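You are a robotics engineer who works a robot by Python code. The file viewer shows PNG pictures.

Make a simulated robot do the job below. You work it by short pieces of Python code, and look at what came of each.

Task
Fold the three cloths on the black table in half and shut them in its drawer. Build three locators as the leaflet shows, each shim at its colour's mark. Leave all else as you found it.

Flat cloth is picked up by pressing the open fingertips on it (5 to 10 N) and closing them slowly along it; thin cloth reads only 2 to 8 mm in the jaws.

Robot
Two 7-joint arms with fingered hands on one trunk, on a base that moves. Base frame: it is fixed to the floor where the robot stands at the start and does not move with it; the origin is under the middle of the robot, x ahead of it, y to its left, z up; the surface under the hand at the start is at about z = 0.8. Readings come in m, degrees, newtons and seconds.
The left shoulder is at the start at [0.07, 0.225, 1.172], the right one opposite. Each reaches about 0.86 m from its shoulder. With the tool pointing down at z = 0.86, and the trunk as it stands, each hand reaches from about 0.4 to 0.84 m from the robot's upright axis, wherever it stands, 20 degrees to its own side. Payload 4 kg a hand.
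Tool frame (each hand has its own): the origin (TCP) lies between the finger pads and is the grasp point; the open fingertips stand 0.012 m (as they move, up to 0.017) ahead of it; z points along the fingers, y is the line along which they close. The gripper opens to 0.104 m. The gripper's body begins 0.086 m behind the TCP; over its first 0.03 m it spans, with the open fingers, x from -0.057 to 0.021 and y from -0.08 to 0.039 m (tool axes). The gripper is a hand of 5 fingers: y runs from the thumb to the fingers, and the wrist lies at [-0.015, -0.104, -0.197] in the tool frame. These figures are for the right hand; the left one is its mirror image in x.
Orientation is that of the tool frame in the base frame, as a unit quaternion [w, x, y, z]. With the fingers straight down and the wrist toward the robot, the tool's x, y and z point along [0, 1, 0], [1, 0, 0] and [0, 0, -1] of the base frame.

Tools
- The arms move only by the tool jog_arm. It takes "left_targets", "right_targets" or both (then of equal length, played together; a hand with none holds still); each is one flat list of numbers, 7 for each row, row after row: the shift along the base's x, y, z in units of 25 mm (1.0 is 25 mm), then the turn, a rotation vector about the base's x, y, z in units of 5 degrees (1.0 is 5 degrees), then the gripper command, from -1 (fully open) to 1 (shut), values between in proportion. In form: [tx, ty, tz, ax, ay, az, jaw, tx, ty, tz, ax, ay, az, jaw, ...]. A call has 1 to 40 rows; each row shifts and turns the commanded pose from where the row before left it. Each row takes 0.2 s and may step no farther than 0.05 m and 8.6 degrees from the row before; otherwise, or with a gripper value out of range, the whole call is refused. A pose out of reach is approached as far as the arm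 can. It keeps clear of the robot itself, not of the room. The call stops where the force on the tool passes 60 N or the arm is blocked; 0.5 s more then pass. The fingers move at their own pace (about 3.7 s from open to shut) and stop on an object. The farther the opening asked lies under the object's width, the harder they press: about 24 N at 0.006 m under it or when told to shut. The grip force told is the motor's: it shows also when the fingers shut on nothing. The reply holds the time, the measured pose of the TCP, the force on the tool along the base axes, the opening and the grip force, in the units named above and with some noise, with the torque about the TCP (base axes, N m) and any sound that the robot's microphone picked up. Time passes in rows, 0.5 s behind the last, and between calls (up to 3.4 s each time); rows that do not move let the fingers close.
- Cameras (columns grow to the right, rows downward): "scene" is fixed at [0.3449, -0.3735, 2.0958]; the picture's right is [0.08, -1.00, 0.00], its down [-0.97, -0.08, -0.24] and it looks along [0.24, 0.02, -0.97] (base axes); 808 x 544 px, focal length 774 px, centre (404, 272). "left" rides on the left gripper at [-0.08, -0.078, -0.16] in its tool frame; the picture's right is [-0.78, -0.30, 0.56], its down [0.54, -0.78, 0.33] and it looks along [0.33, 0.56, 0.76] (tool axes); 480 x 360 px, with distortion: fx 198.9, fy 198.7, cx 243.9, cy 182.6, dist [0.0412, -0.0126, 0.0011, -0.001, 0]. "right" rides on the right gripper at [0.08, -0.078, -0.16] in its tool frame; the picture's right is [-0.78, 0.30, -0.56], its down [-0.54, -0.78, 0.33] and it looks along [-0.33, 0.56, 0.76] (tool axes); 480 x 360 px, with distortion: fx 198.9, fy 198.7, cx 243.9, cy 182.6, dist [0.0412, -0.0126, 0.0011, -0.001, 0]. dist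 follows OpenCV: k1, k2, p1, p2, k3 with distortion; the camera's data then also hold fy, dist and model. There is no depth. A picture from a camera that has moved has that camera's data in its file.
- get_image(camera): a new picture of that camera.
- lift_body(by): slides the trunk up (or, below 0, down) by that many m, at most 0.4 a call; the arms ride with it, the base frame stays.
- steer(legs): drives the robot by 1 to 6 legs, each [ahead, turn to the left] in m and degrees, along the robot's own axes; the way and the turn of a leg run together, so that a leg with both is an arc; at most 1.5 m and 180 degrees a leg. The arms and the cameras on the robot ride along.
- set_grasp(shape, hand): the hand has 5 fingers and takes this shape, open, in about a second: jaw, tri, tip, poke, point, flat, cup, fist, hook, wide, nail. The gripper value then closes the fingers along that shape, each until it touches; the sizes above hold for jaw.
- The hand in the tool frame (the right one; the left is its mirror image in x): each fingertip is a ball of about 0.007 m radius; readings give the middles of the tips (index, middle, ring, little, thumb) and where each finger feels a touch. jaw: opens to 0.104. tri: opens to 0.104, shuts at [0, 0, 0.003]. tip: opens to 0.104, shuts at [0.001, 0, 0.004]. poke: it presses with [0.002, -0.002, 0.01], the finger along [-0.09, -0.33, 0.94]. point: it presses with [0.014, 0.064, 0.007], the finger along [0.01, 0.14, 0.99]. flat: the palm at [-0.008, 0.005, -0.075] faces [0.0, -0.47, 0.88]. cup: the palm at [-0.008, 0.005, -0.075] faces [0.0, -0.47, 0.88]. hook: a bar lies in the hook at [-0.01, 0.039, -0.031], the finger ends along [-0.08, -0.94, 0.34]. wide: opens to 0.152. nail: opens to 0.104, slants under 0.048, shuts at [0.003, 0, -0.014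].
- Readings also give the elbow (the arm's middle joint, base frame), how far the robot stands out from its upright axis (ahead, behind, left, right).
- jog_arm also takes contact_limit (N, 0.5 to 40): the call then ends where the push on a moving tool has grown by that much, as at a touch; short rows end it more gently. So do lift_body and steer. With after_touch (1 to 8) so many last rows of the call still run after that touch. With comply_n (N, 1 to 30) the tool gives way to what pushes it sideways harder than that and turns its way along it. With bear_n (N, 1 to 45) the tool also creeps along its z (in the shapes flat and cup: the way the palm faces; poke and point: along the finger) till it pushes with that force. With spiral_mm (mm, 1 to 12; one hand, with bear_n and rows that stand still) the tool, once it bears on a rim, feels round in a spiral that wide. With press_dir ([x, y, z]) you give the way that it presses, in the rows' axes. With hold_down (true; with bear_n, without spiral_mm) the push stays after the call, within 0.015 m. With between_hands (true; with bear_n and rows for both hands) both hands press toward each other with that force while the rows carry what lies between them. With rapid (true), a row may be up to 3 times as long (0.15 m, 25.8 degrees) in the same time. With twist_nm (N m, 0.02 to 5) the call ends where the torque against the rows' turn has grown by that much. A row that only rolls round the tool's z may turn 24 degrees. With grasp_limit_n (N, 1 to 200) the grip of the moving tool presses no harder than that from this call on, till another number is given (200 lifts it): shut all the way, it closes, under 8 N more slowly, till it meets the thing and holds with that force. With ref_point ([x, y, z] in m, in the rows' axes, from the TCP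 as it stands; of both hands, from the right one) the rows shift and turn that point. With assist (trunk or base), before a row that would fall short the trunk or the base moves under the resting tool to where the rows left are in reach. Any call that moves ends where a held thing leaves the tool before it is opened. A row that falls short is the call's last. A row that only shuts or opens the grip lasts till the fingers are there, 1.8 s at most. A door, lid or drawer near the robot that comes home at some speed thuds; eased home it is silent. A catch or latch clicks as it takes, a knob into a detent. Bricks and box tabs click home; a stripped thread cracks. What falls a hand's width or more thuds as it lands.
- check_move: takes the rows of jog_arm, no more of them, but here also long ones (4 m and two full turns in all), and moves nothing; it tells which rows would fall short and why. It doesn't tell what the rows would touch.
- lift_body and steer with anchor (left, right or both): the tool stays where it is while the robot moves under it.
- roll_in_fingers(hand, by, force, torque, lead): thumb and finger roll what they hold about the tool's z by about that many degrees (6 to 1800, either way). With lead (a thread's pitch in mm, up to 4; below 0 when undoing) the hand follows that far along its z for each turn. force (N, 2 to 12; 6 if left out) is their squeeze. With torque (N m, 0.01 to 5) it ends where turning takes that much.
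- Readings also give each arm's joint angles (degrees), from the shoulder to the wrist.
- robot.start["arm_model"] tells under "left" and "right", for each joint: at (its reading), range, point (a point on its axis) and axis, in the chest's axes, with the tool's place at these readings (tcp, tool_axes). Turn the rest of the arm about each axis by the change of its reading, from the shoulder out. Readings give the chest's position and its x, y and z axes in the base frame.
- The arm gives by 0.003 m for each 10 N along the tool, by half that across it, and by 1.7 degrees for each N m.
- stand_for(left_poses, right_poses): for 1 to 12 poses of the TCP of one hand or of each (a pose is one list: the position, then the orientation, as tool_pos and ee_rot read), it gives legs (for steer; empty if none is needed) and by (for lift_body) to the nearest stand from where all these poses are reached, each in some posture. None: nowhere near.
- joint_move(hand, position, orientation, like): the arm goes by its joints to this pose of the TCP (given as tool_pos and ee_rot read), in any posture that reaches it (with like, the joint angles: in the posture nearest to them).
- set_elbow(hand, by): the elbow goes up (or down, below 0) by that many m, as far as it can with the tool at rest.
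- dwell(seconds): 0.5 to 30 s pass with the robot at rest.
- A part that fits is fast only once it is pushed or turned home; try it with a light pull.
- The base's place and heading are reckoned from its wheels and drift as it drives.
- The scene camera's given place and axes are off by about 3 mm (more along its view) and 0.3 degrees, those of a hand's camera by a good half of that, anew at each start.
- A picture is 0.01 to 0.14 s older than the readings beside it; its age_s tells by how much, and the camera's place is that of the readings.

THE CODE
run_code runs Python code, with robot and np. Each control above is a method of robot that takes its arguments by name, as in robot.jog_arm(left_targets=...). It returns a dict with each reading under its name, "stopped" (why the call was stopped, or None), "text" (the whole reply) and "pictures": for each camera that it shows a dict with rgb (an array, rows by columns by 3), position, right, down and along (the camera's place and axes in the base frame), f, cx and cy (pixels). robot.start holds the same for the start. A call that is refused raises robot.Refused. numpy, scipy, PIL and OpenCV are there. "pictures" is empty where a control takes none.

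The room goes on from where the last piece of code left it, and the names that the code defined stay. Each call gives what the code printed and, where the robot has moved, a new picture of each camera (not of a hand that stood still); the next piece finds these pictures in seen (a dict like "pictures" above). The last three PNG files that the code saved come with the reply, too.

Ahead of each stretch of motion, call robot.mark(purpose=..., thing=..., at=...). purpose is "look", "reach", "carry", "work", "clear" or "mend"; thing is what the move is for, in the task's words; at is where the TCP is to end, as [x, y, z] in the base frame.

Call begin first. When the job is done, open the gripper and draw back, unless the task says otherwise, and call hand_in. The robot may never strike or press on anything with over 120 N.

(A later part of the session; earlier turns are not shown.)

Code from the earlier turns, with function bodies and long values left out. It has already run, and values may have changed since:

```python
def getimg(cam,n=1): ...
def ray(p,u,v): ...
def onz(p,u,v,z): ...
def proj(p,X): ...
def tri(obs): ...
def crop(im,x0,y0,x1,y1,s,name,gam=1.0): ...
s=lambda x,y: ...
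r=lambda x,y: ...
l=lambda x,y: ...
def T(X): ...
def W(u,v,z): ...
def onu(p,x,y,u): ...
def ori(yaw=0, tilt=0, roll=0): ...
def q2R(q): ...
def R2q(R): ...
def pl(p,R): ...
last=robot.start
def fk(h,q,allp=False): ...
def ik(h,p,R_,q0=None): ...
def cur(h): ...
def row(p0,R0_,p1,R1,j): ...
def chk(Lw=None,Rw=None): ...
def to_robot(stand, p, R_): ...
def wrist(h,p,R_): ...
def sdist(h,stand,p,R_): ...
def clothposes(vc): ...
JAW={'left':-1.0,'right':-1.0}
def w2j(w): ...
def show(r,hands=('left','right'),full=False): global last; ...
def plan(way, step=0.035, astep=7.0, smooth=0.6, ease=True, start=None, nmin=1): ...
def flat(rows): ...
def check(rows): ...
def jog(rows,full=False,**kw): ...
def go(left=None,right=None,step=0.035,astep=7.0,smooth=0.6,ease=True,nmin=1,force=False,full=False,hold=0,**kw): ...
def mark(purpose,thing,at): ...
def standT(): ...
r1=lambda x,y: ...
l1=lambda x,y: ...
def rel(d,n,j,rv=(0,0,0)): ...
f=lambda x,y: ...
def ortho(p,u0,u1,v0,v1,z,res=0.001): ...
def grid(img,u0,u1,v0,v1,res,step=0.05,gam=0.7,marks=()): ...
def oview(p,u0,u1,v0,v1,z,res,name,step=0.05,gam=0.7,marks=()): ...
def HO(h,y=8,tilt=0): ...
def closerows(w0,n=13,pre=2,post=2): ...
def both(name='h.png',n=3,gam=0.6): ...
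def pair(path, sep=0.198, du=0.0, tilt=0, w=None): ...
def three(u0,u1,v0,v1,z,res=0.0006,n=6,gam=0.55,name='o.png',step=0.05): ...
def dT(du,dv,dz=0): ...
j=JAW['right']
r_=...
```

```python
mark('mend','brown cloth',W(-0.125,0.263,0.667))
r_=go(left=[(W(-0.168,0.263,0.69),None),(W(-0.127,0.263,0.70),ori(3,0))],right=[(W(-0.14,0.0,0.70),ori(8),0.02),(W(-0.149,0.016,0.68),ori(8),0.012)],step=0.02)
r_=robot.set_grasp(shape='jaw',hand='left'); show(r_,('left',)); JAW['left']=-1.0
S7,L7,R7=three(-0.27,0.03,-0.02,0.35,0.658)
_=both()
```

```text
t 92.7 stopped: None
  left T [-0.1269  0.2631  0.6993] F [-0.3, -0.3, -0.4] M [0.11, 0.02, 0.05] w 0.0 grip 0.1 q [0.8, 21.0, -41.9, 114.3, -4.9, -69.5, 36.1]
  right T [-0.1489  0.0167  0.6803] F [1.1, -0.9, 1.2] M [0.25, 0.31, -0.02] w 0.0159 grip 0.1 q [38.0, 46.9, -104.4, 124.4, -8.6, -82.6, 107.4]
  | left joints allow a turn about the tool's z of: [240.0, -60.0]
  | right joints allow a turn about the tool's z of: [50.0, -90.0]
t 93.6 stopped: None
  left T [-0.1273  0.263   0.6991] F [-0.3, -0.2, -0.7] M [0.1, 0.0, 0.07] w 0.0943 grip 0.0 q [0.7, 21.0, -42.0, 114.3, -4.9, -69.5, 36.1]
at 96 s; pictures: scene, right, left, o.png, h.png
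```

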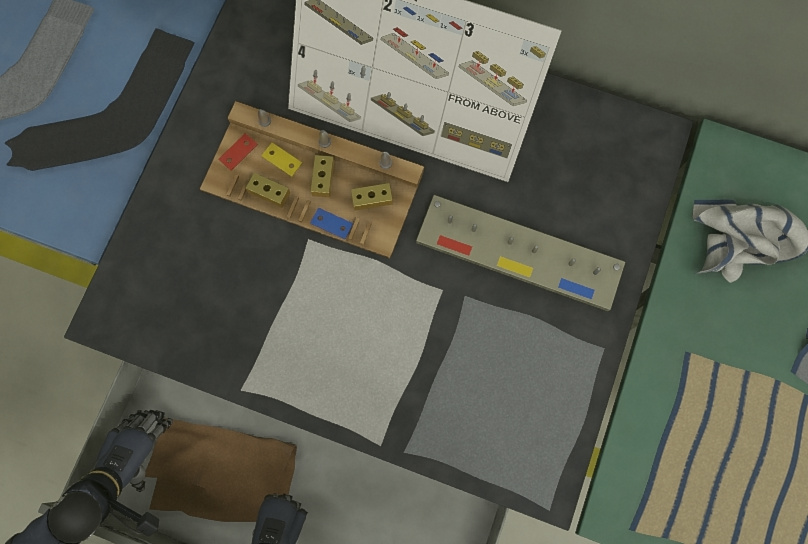

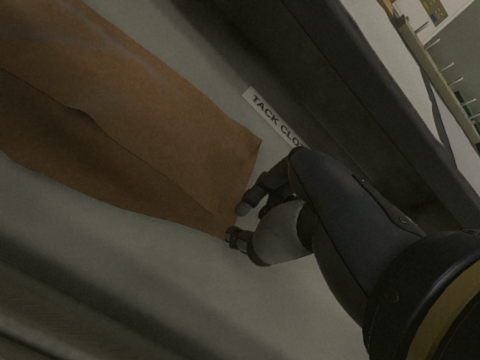

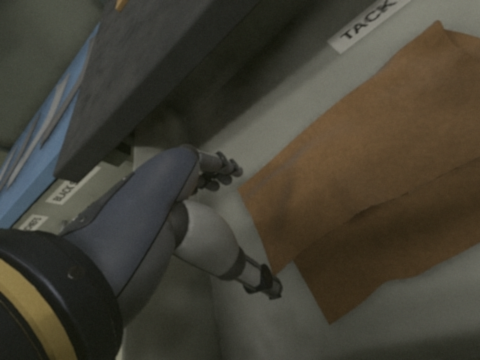

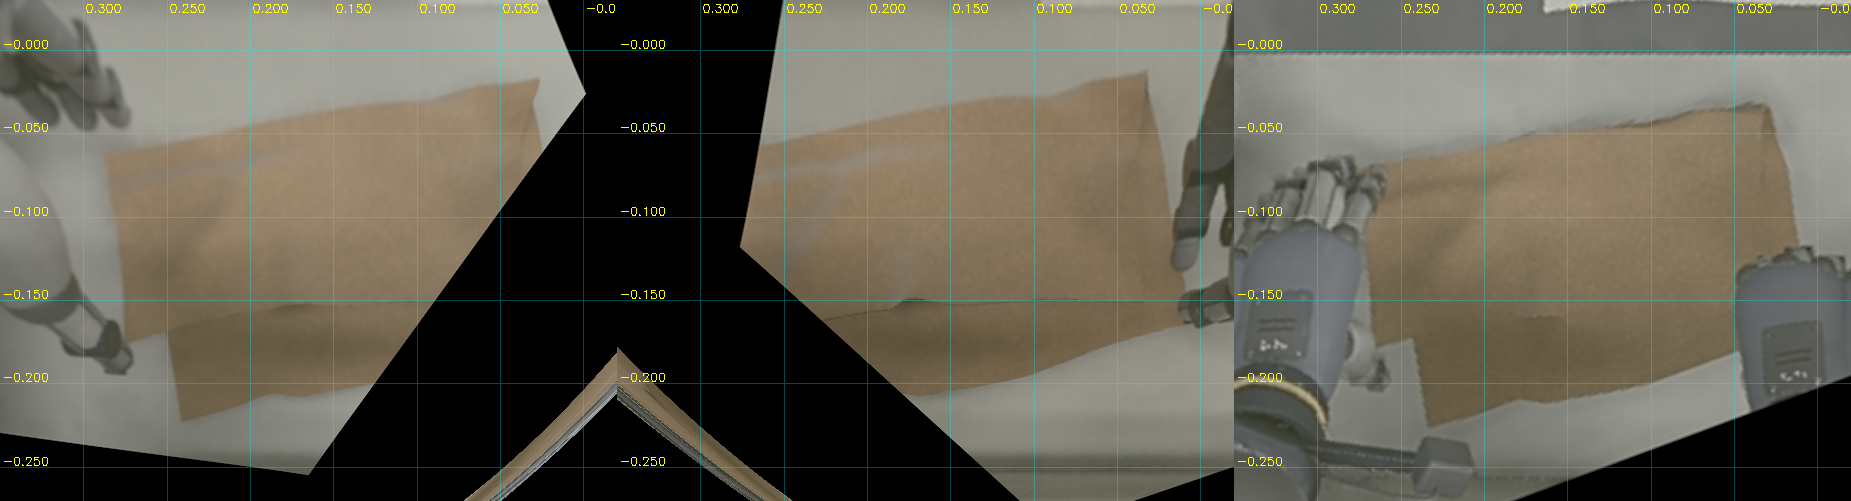

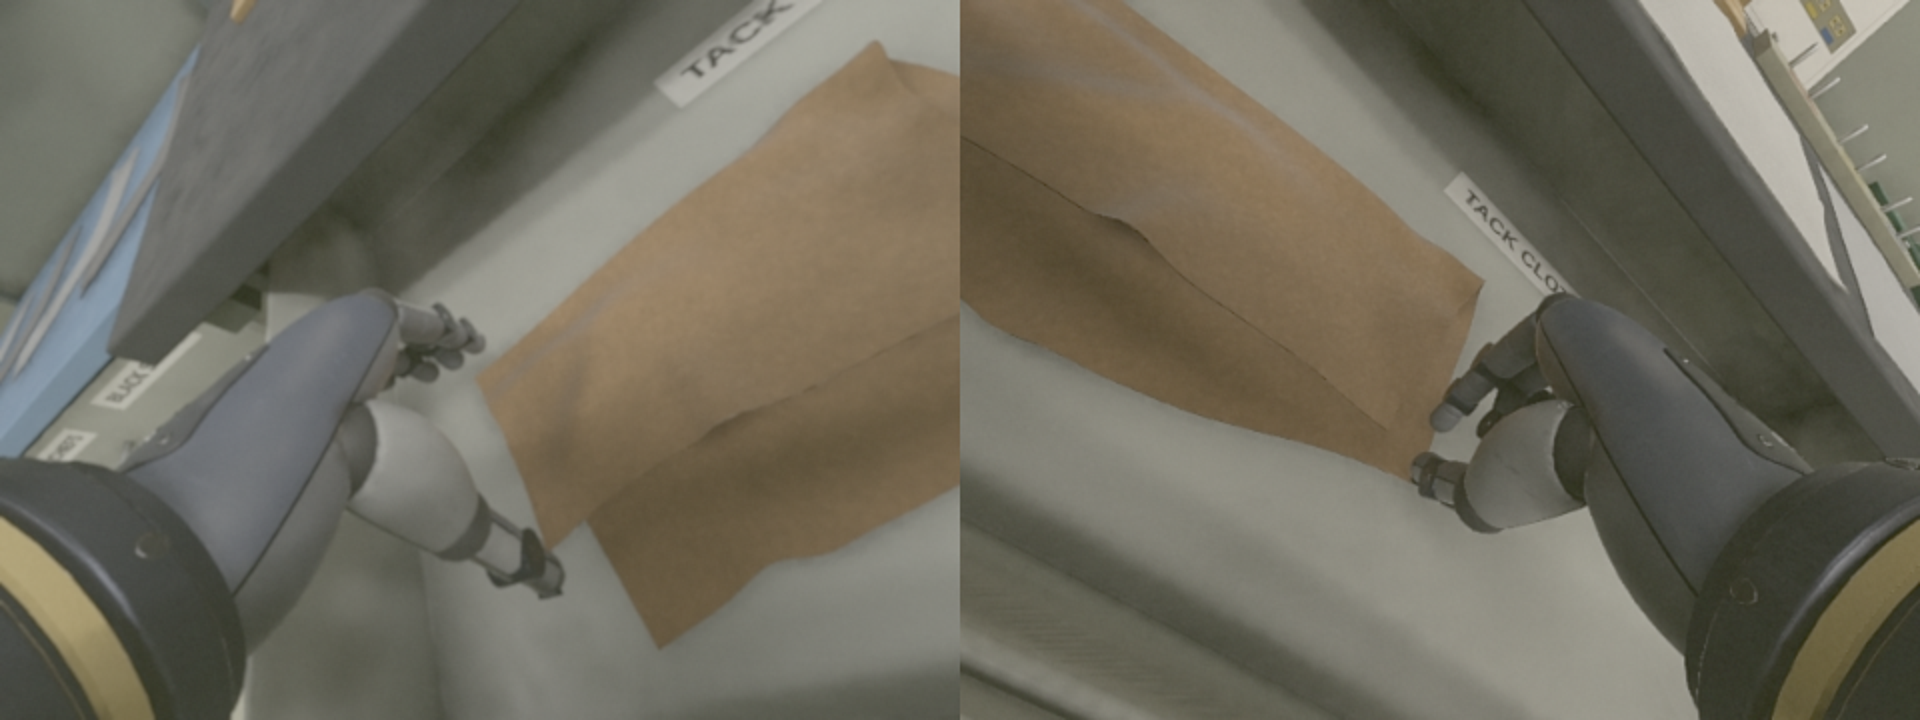

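```python
r_=go(left=[(W(-0.1245,0.2675,0.685),ori(4,1),0.065),(W(-0.1245,0.2675,0.671),ori(4,1),0.065)],right=[(W(-0.149,0.018,0.674),None,0.0),(W(-0.149,0.018,0.669),None,0.0)],step=0.01,hold=2)
n=12; d=dT(0.042,0.003)/n/0.025
rl=[[0]*6+[w2j(0.065)]]*4+[list(d)+[0,0,0,float(x)] for x in np.linspace(w2j(0.065),1,n+1)[1:]]+[[0]*6+[1.0]]*2
r_=jog({'left':rl,'right':[[0]*6+[1.0]]*len(rl)},bear_n=7)
print(last['left_fingertips'])
S7,L7,R7=three(-0.27,0.03,-0.02,0.35,0.658)
_=both()
```

```text
t 100.1 stopped: None
  left T [-0.1249  0.2677  0.6706] F [-0.7, -0.3, -0.8] M [0.2, -0.15, 0.09] w 0.0644 grip 0.1 q [-0.6, 20.6, -41.7, 109.4, -7.4, -63.6, 37.9]
  right T [-0.1492  0.0177  0.6686] F [-0.5, 1.5, 0.9] M [-0.26, 0.04, -0.18] w 0.0 grip 2.9 q [37.0, 46.1, -104.4, 122.2, -9.4, -81.4, 108.0]
  | left_mean force: [-0.7, -0.24, -0.67]
  | right_mean force: [-0.59, 1.55, 0.88]
  | left joints allow a turn about the tool's z of: [240.0, -60.0]
  | right joints allow a turn about the tool's z of: [70.0, -340.0]
t 104.2 stopped: None
  left T [-0.0824  0.2704  0.6676] F [-0.5, 0.2, 8.4] M [0.26, -0.13, -0.01] w 0.0099 grip 24.1 q [5.1, 17.4, -41.1, 102.2, -4.7, -62.0, 35.9]
  right T [-0.1497  0.0186  0.6612] F [-1.5, -0.5, 7.0] M [-0.13, 0.09, 0.13] w 0.0 grip 24.3 q [36.3, 45.5, -104.3, 120.6, -10.2, -80.6, 108.4]
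  | left_mean force: [-0.97, -0.4, 8.76]
  | right_mean force: [-1.66, -0.45, 7.19]
  | left joints allow a turn about the tool's z of: [220.0, -50.0]
  | right joints allow a turn about the tool's z of: [60.0, -100.0]
[[-0.0074, 0.0125, 0.0036], [0.0111, 0.012, 0.0026], [0.0276, 0.0088, 0.0006], [0.0422, 0.0116, -0.0113], [-0.0018, -0.0038, -0.0003]]
at 104 s; pictures: scene, right, left, o.png, h.png
```

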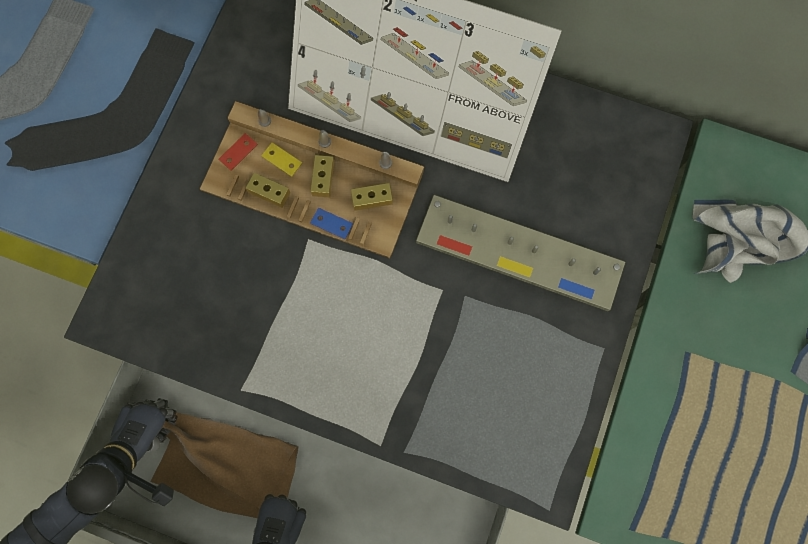

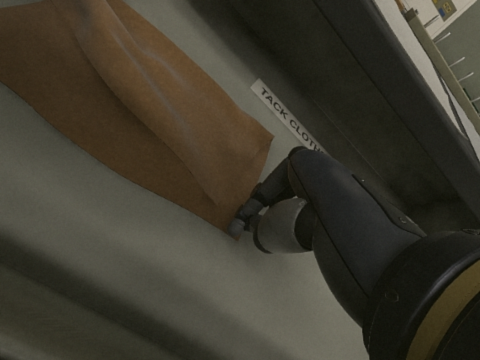

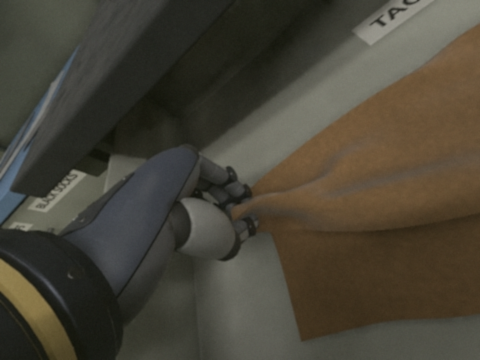

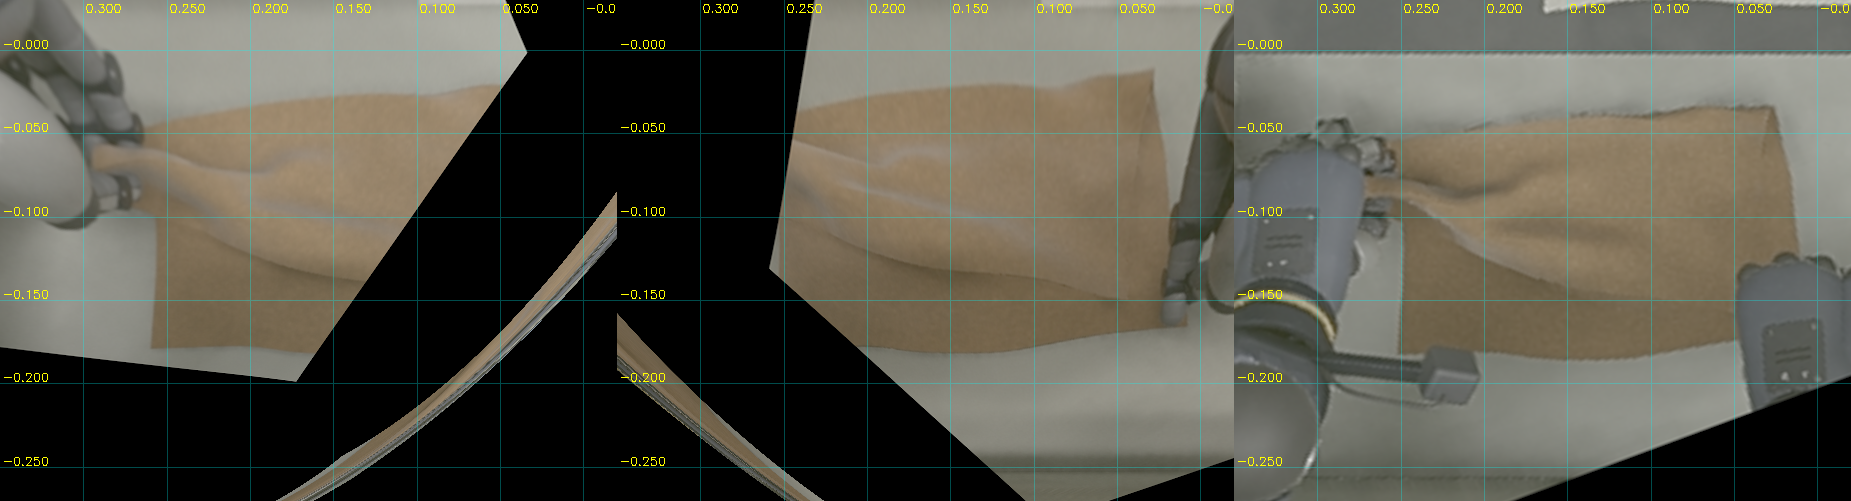

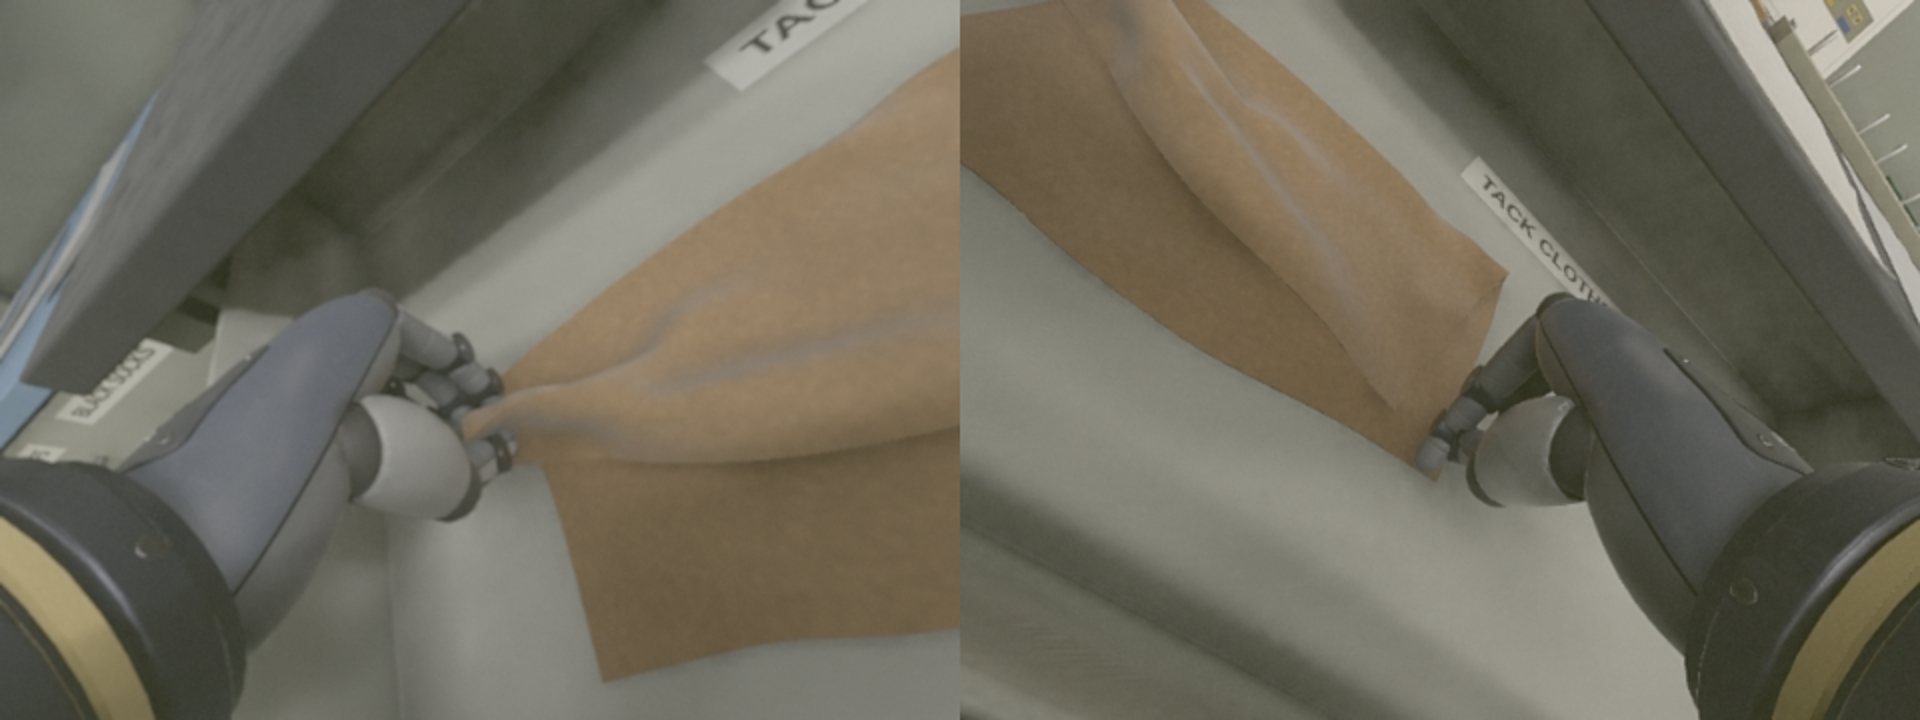

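```python
r_=go(left=[(W(-0.087,0.262,0.72),None)],step=0.01)
S7,L7,R7=three(-0.27,0.03,-0.02,0.35,0.658)
_=both()
```

```text
t 105.9 stopped: None
  left T [-0.0882  0.2622  0.716 ] F [-0.2, -0.7, -0.4] M [0.15, 0.03, 0.12] w 0.006 grip 23.8 q [5.9, 17.0, -40.7, 110.8, -3.8, -71.9, 34.3]
  | left joints allow a turn about the tool's z of: [230.0, -50.0]
at 106 s; pictures: scene, left, o.png, h.png
```

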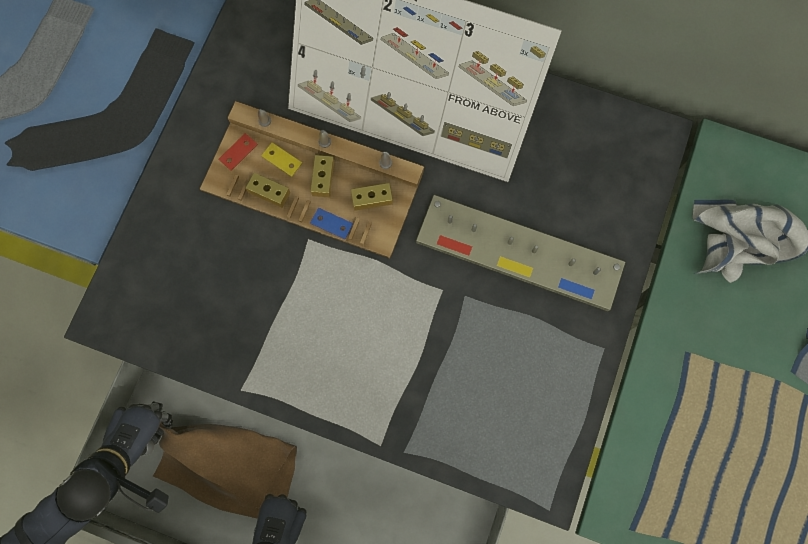

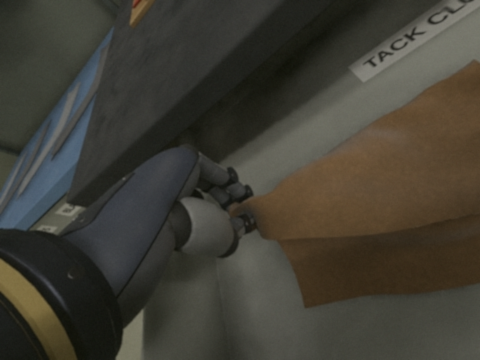

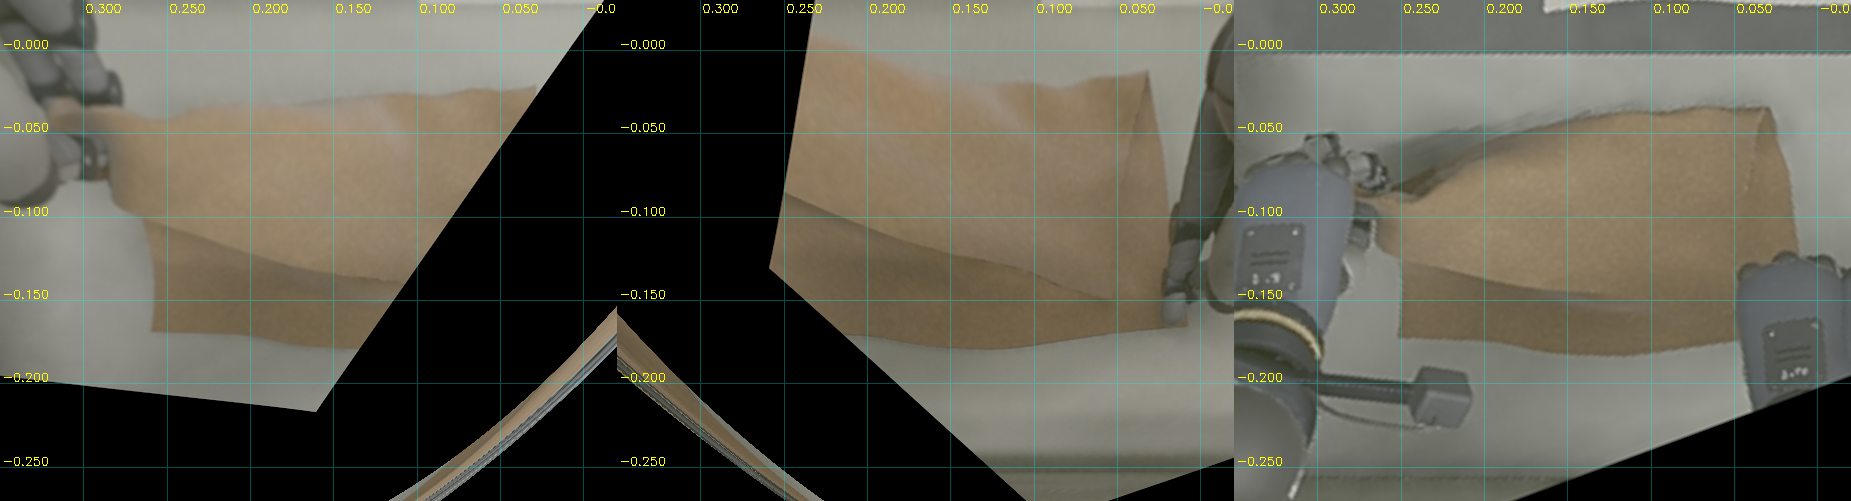

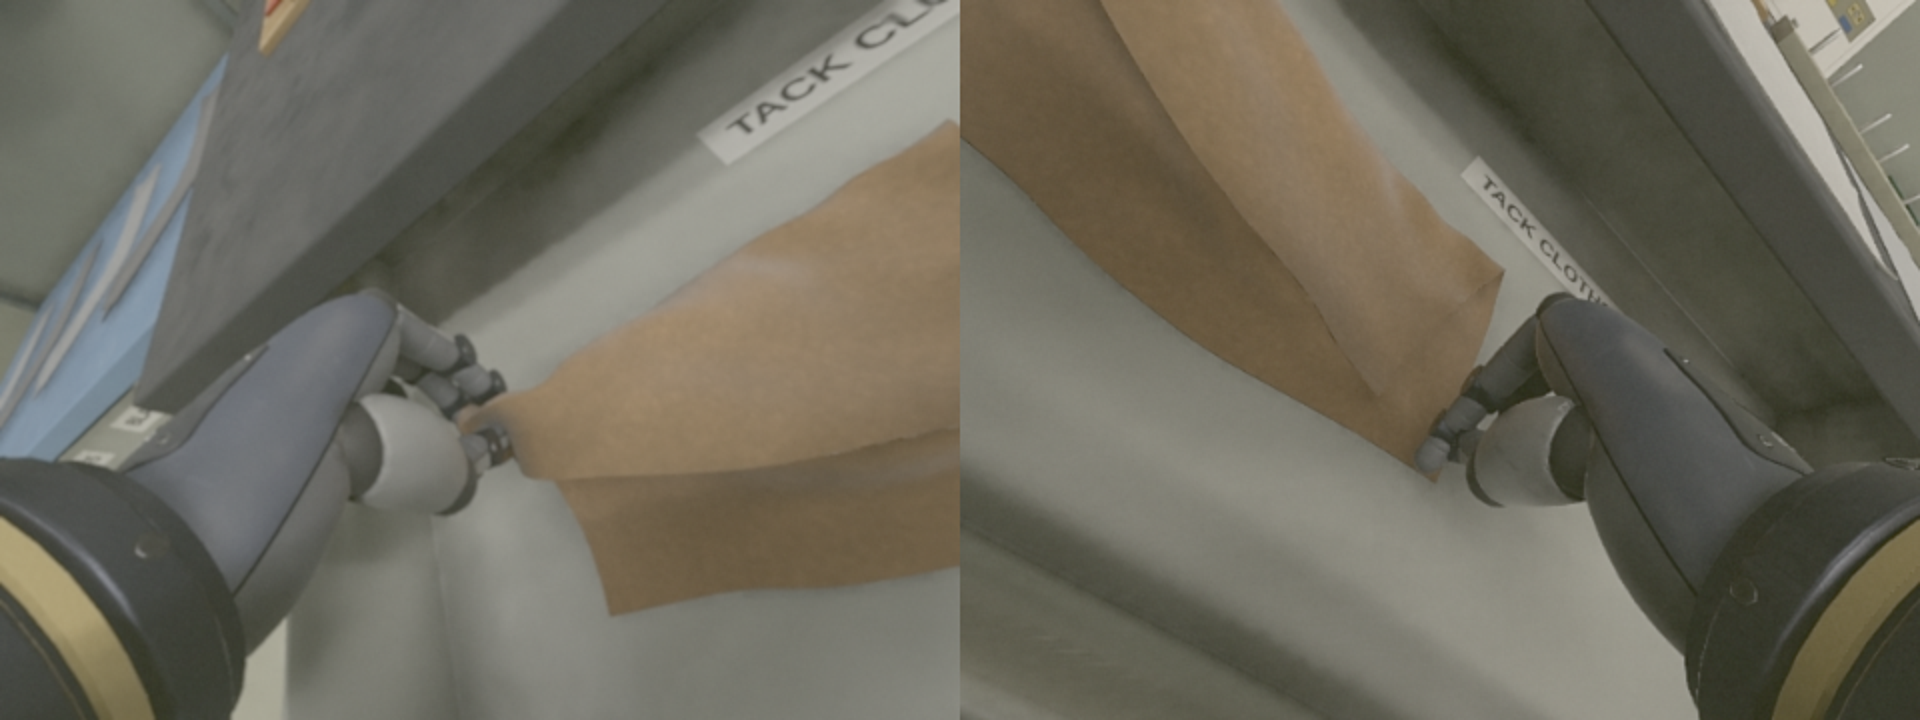

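```python
r_=go(left=[(W(-0.095,0.252,0.75),None)],step=0.01)
S7,L7,R7=three(-0.27,0.03,-0.02,0.35,0.658)
_=both()
```

```text
t 107.5 stopped: None
  left T [-0.095   0.252   0.7499] F [-0.9, 0.1, -0.4] M [0.05, 0.02, 0.06] w 0.006 grip 23.7 q [6.6, 15.8, -40.9, 116.5, -4.0, -78.7, 33.7]
  | left joints allow a turn about the tool's z of: [240.0, -50.0]
at 108 s; pictures: scene, left, o.png, h.png
```

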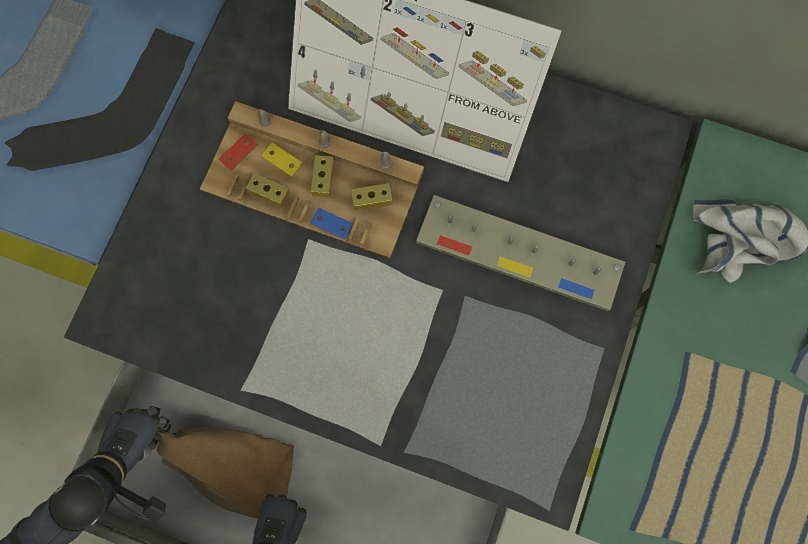

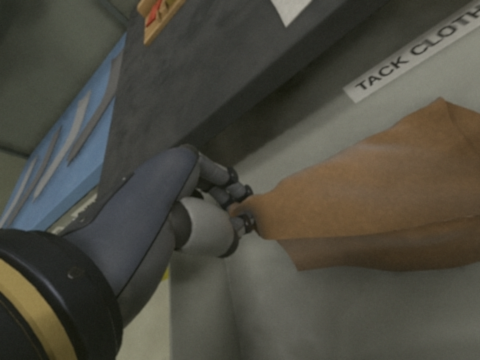

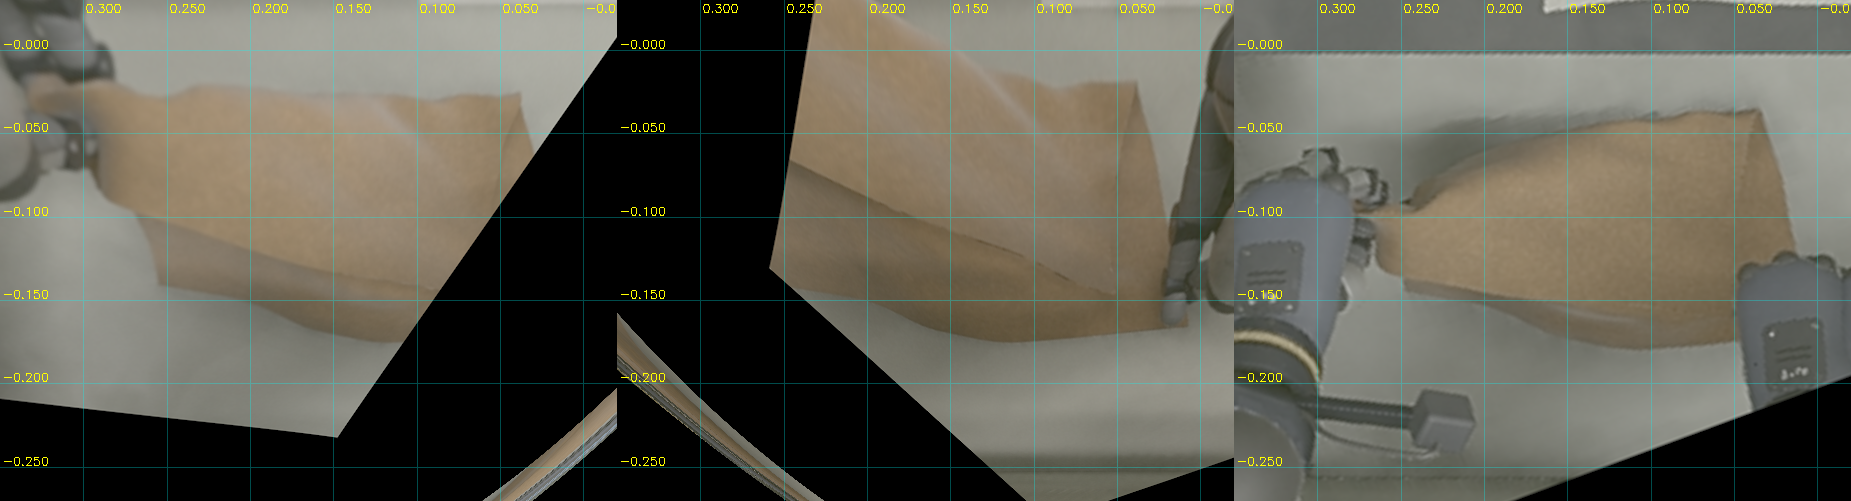

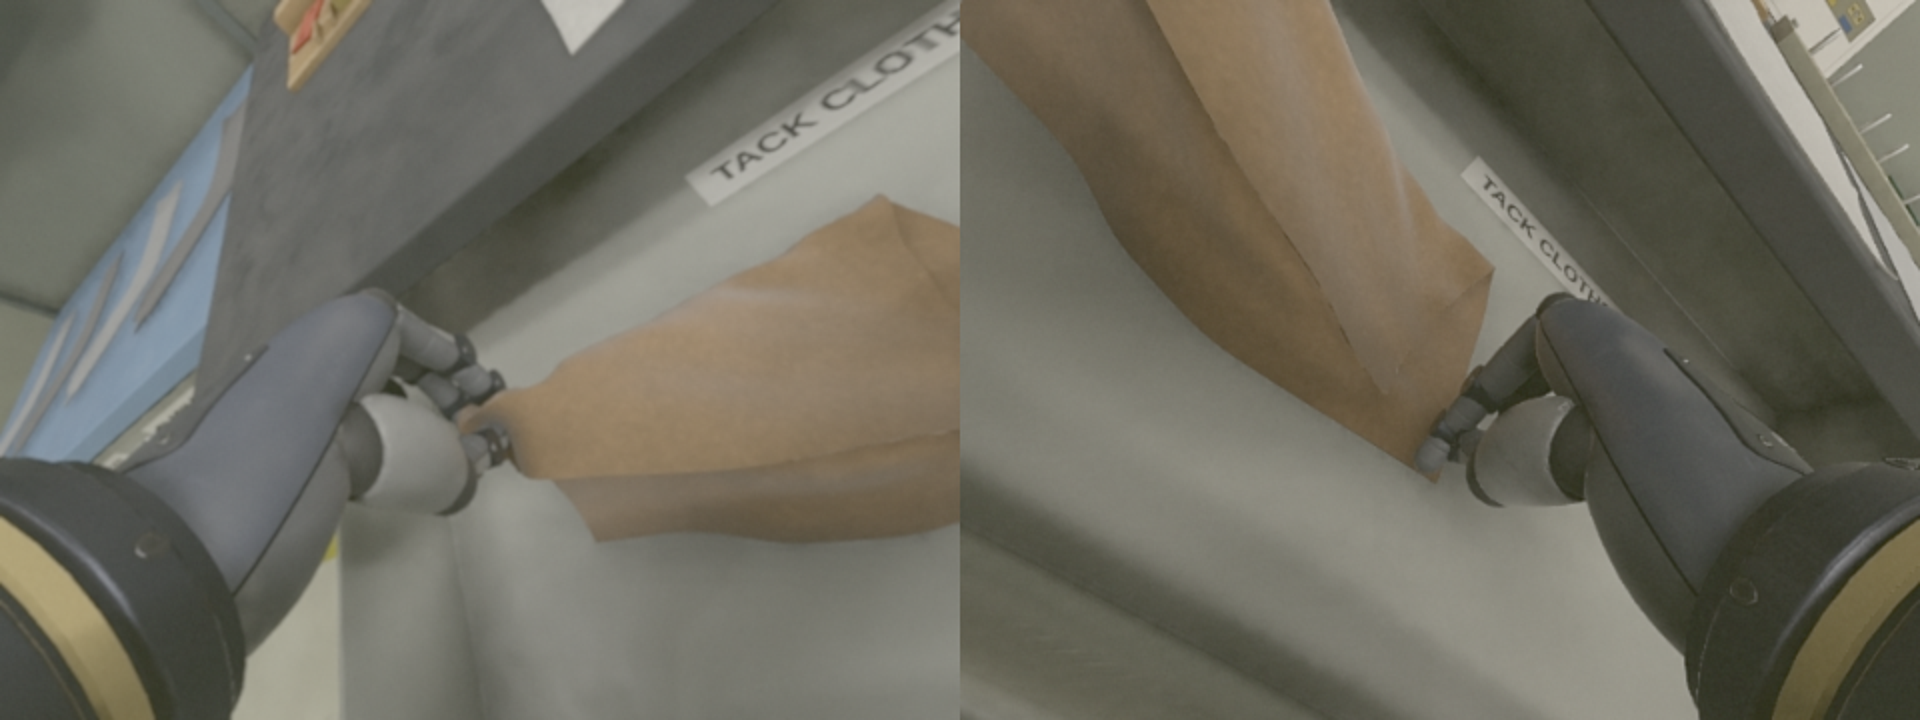

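```python
mark('mend','brown cloth',W(-0.17,0.205,0.70))
r_=go(left=[(W(-0.083,0.262,0.715),None),(W(-0.08,0.268,0.676),None)],step=0.014)
r_=jog({'left':[[0]*6+[w2j(0.06)]]*2})
r_=go(left=[(W(-0.09,0.265,0.712),None,0.066),(W(-0.135,0.235,0.715),ori(-45),0.066),(W(-0.168,0.205,0.70),ori(-85),0.066)],right=[(W(-0.147,0.016,0.69),None,0.0),(W(-0.135,0.014,0.70),None,0.0),(W(-0.125,0.014,0.70),None,0.0)],step=0.025)
r_=robot.set_grasp(shape='jaw',hand='right'); show(r_,('right',)); JAW['right']=-1.0
S7,L7,R7=three(-0.27,0.03,-0.02,0.35,0.658)
_=both()
```

```text
t 109.4 stopped: None
  left T [-0.0798  0.2682  0.6761] F [-0.8, 0.4, -0.1] M [-0.03, -0.23, 0.21] w 0.006 grip 24.3 q [5.9, 16.9, -41.1, 103.1, -4.3, -64.3, 35.2]
  | left joints allow a turn about the tool's z of: [220.0, -50.0]
t 110.6 stopped: None
  left T [-0.0801  0.2684  0.6762] F [-0.8, 0.5, -0.5] M [-0.02, -0.18, 0.23] w 0.0603 grip 0.2 q [5.8, 16.9, -41.1, 103.2, -4.3, -64.3, 35.2]
  | left_mean force: [-0.82, 0.46, -0.36]
  | right_mean force: [-1.2, 0.9, 5.68]
  | left joints allow a turn about the tool's z of: [220.0, -50.0]
t 114.3 stopped: None
  left T [-0.1669  0.2049  0.6999] F [0.6, -0.8, 0.8] M [0.32, 0.1, -0.04] w 0.0651 grip 0.0 q [29.4, 32.8, -65.2, 103.1, 67.1, -60.3, -48.6]
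  right T [-0.1252  0.0137  0.6979] F [-0.9, 0.1, -1.0] M [-0.16, 0.02, -0.16] w 0.0 grip 3.0 q [39.8, 49.5, -100.8, 125.8, -4.8, -80.8, 103.9]
  | left joints allow a turn about the tool's z of: [180.0, -130.0]
  | right joints allow a turn about the tool's z of: [50.0, -90.0]
t 115.2 stopped: None
  right T [-0.1253  0.0136  0.6978] F [-0.8, 0.2, -1.1] M [-0.16, -0.01, -0.18] w 0.0913 grip 0.1 q [39.7, 49.5, -100.8, 125.8, -4.8, -80.8, 103.9]
at 116 s; pictures: scene, right, left, o.png, h.png
```

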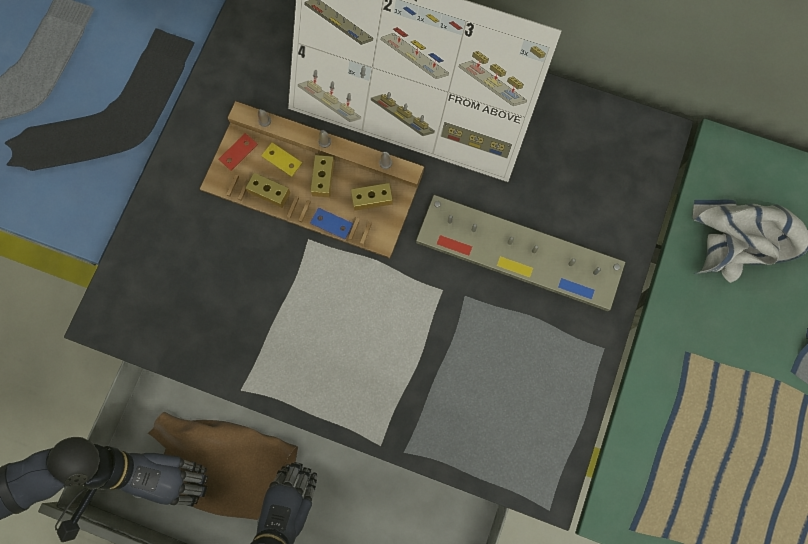

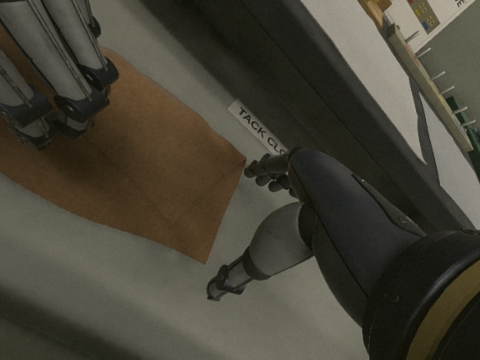

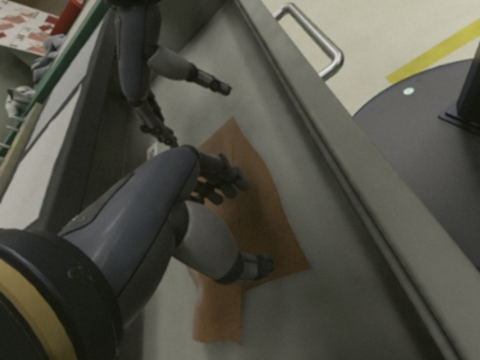

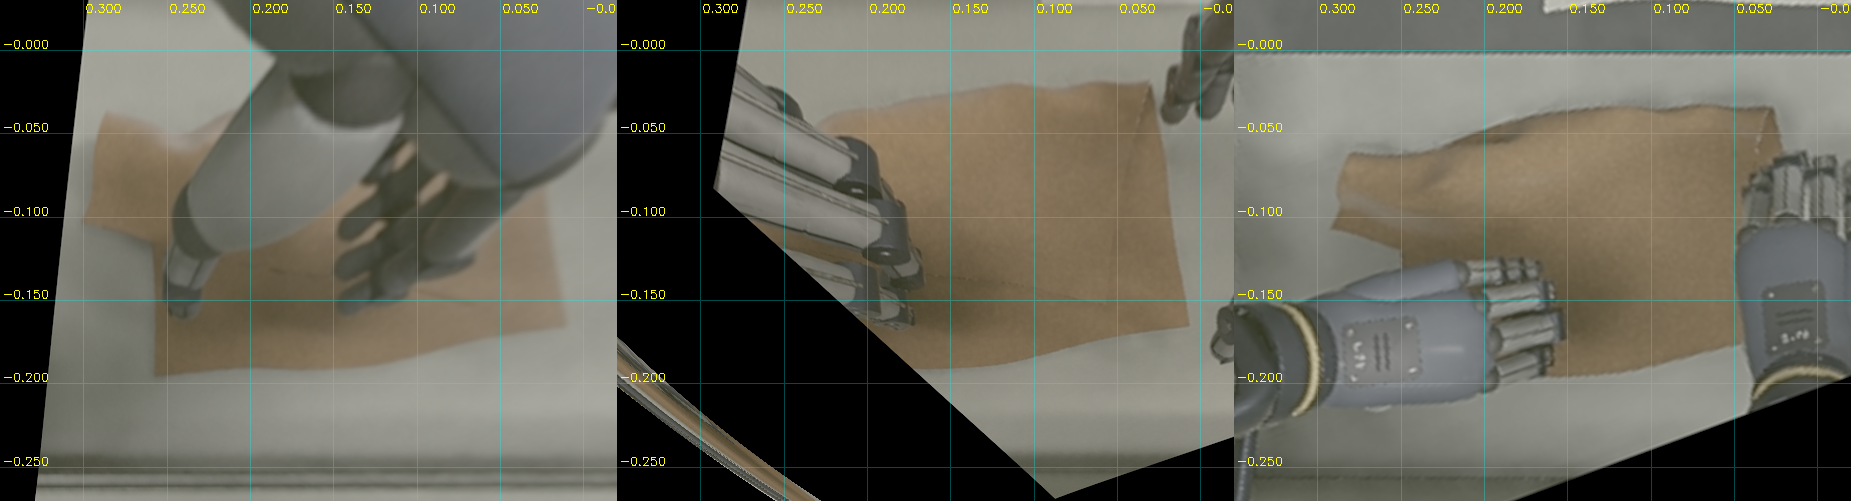

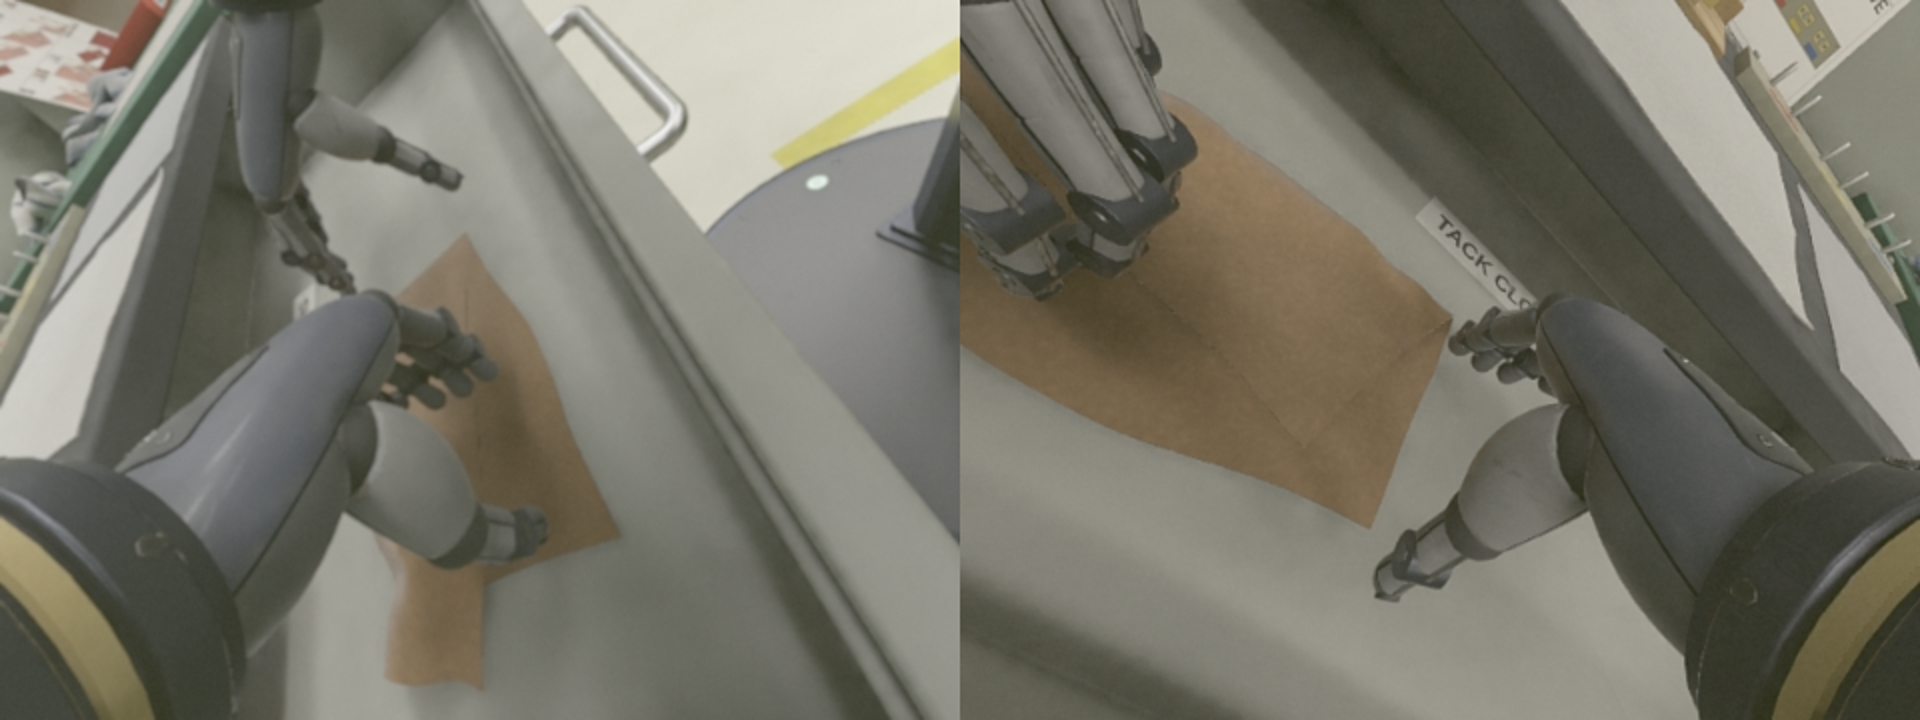

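```python
mark('mend','brown cloth',W(-0.157,0.238,0.667))
r_=go(left=[(W(-0.16,0.232,0.70),ori(-15,0),0.052),(W(-0.1575,0.238,0.685),ori(-6,1),0.052),(W(-0.1575,0.238,0.671),ori(-6,1),0.052)],
      right=[(W(-0.121,0.022,0.695),ori(6,1),0.06),(W(-0.12,0.026,0.683),ori(6,1),0.06),(W(-0.12,0.026,0.671),ori(6,1),0.06)],step=0.012,astep=8)
S7,L7,R7=three(-0.27,0.03,-0.02,0.35,0.658)
_=both()
```

```text
t 118.7 stopped: None
  left T [-0.1577  0.2378  0.6708] F [-1.3, 1.0, 0.6] M [-0.03, -0.04, 0.1] w 0.0517 grip 0.2 q [-4.3, 22.5, -44.2, 113.4, -5.9, -60.4, 31.0]
  right T [-0.1193  0.0258  0.6713] F [-0.7, -0.1, -0.4] M [-0.2, -0.07, 0.01] w 0.0612 grip 0.0 q [38.2, 45.2, -101.0, 119.7, -6.5, -80.6, 107.2]
  | left joints allow a turn about the tool's z of: [260.0, -60.0]
  | right joints allow a turn about the tool's z of: [80.0, -100.0]
at 119 s; pictures: scene, right, left, o.png, h.png
```

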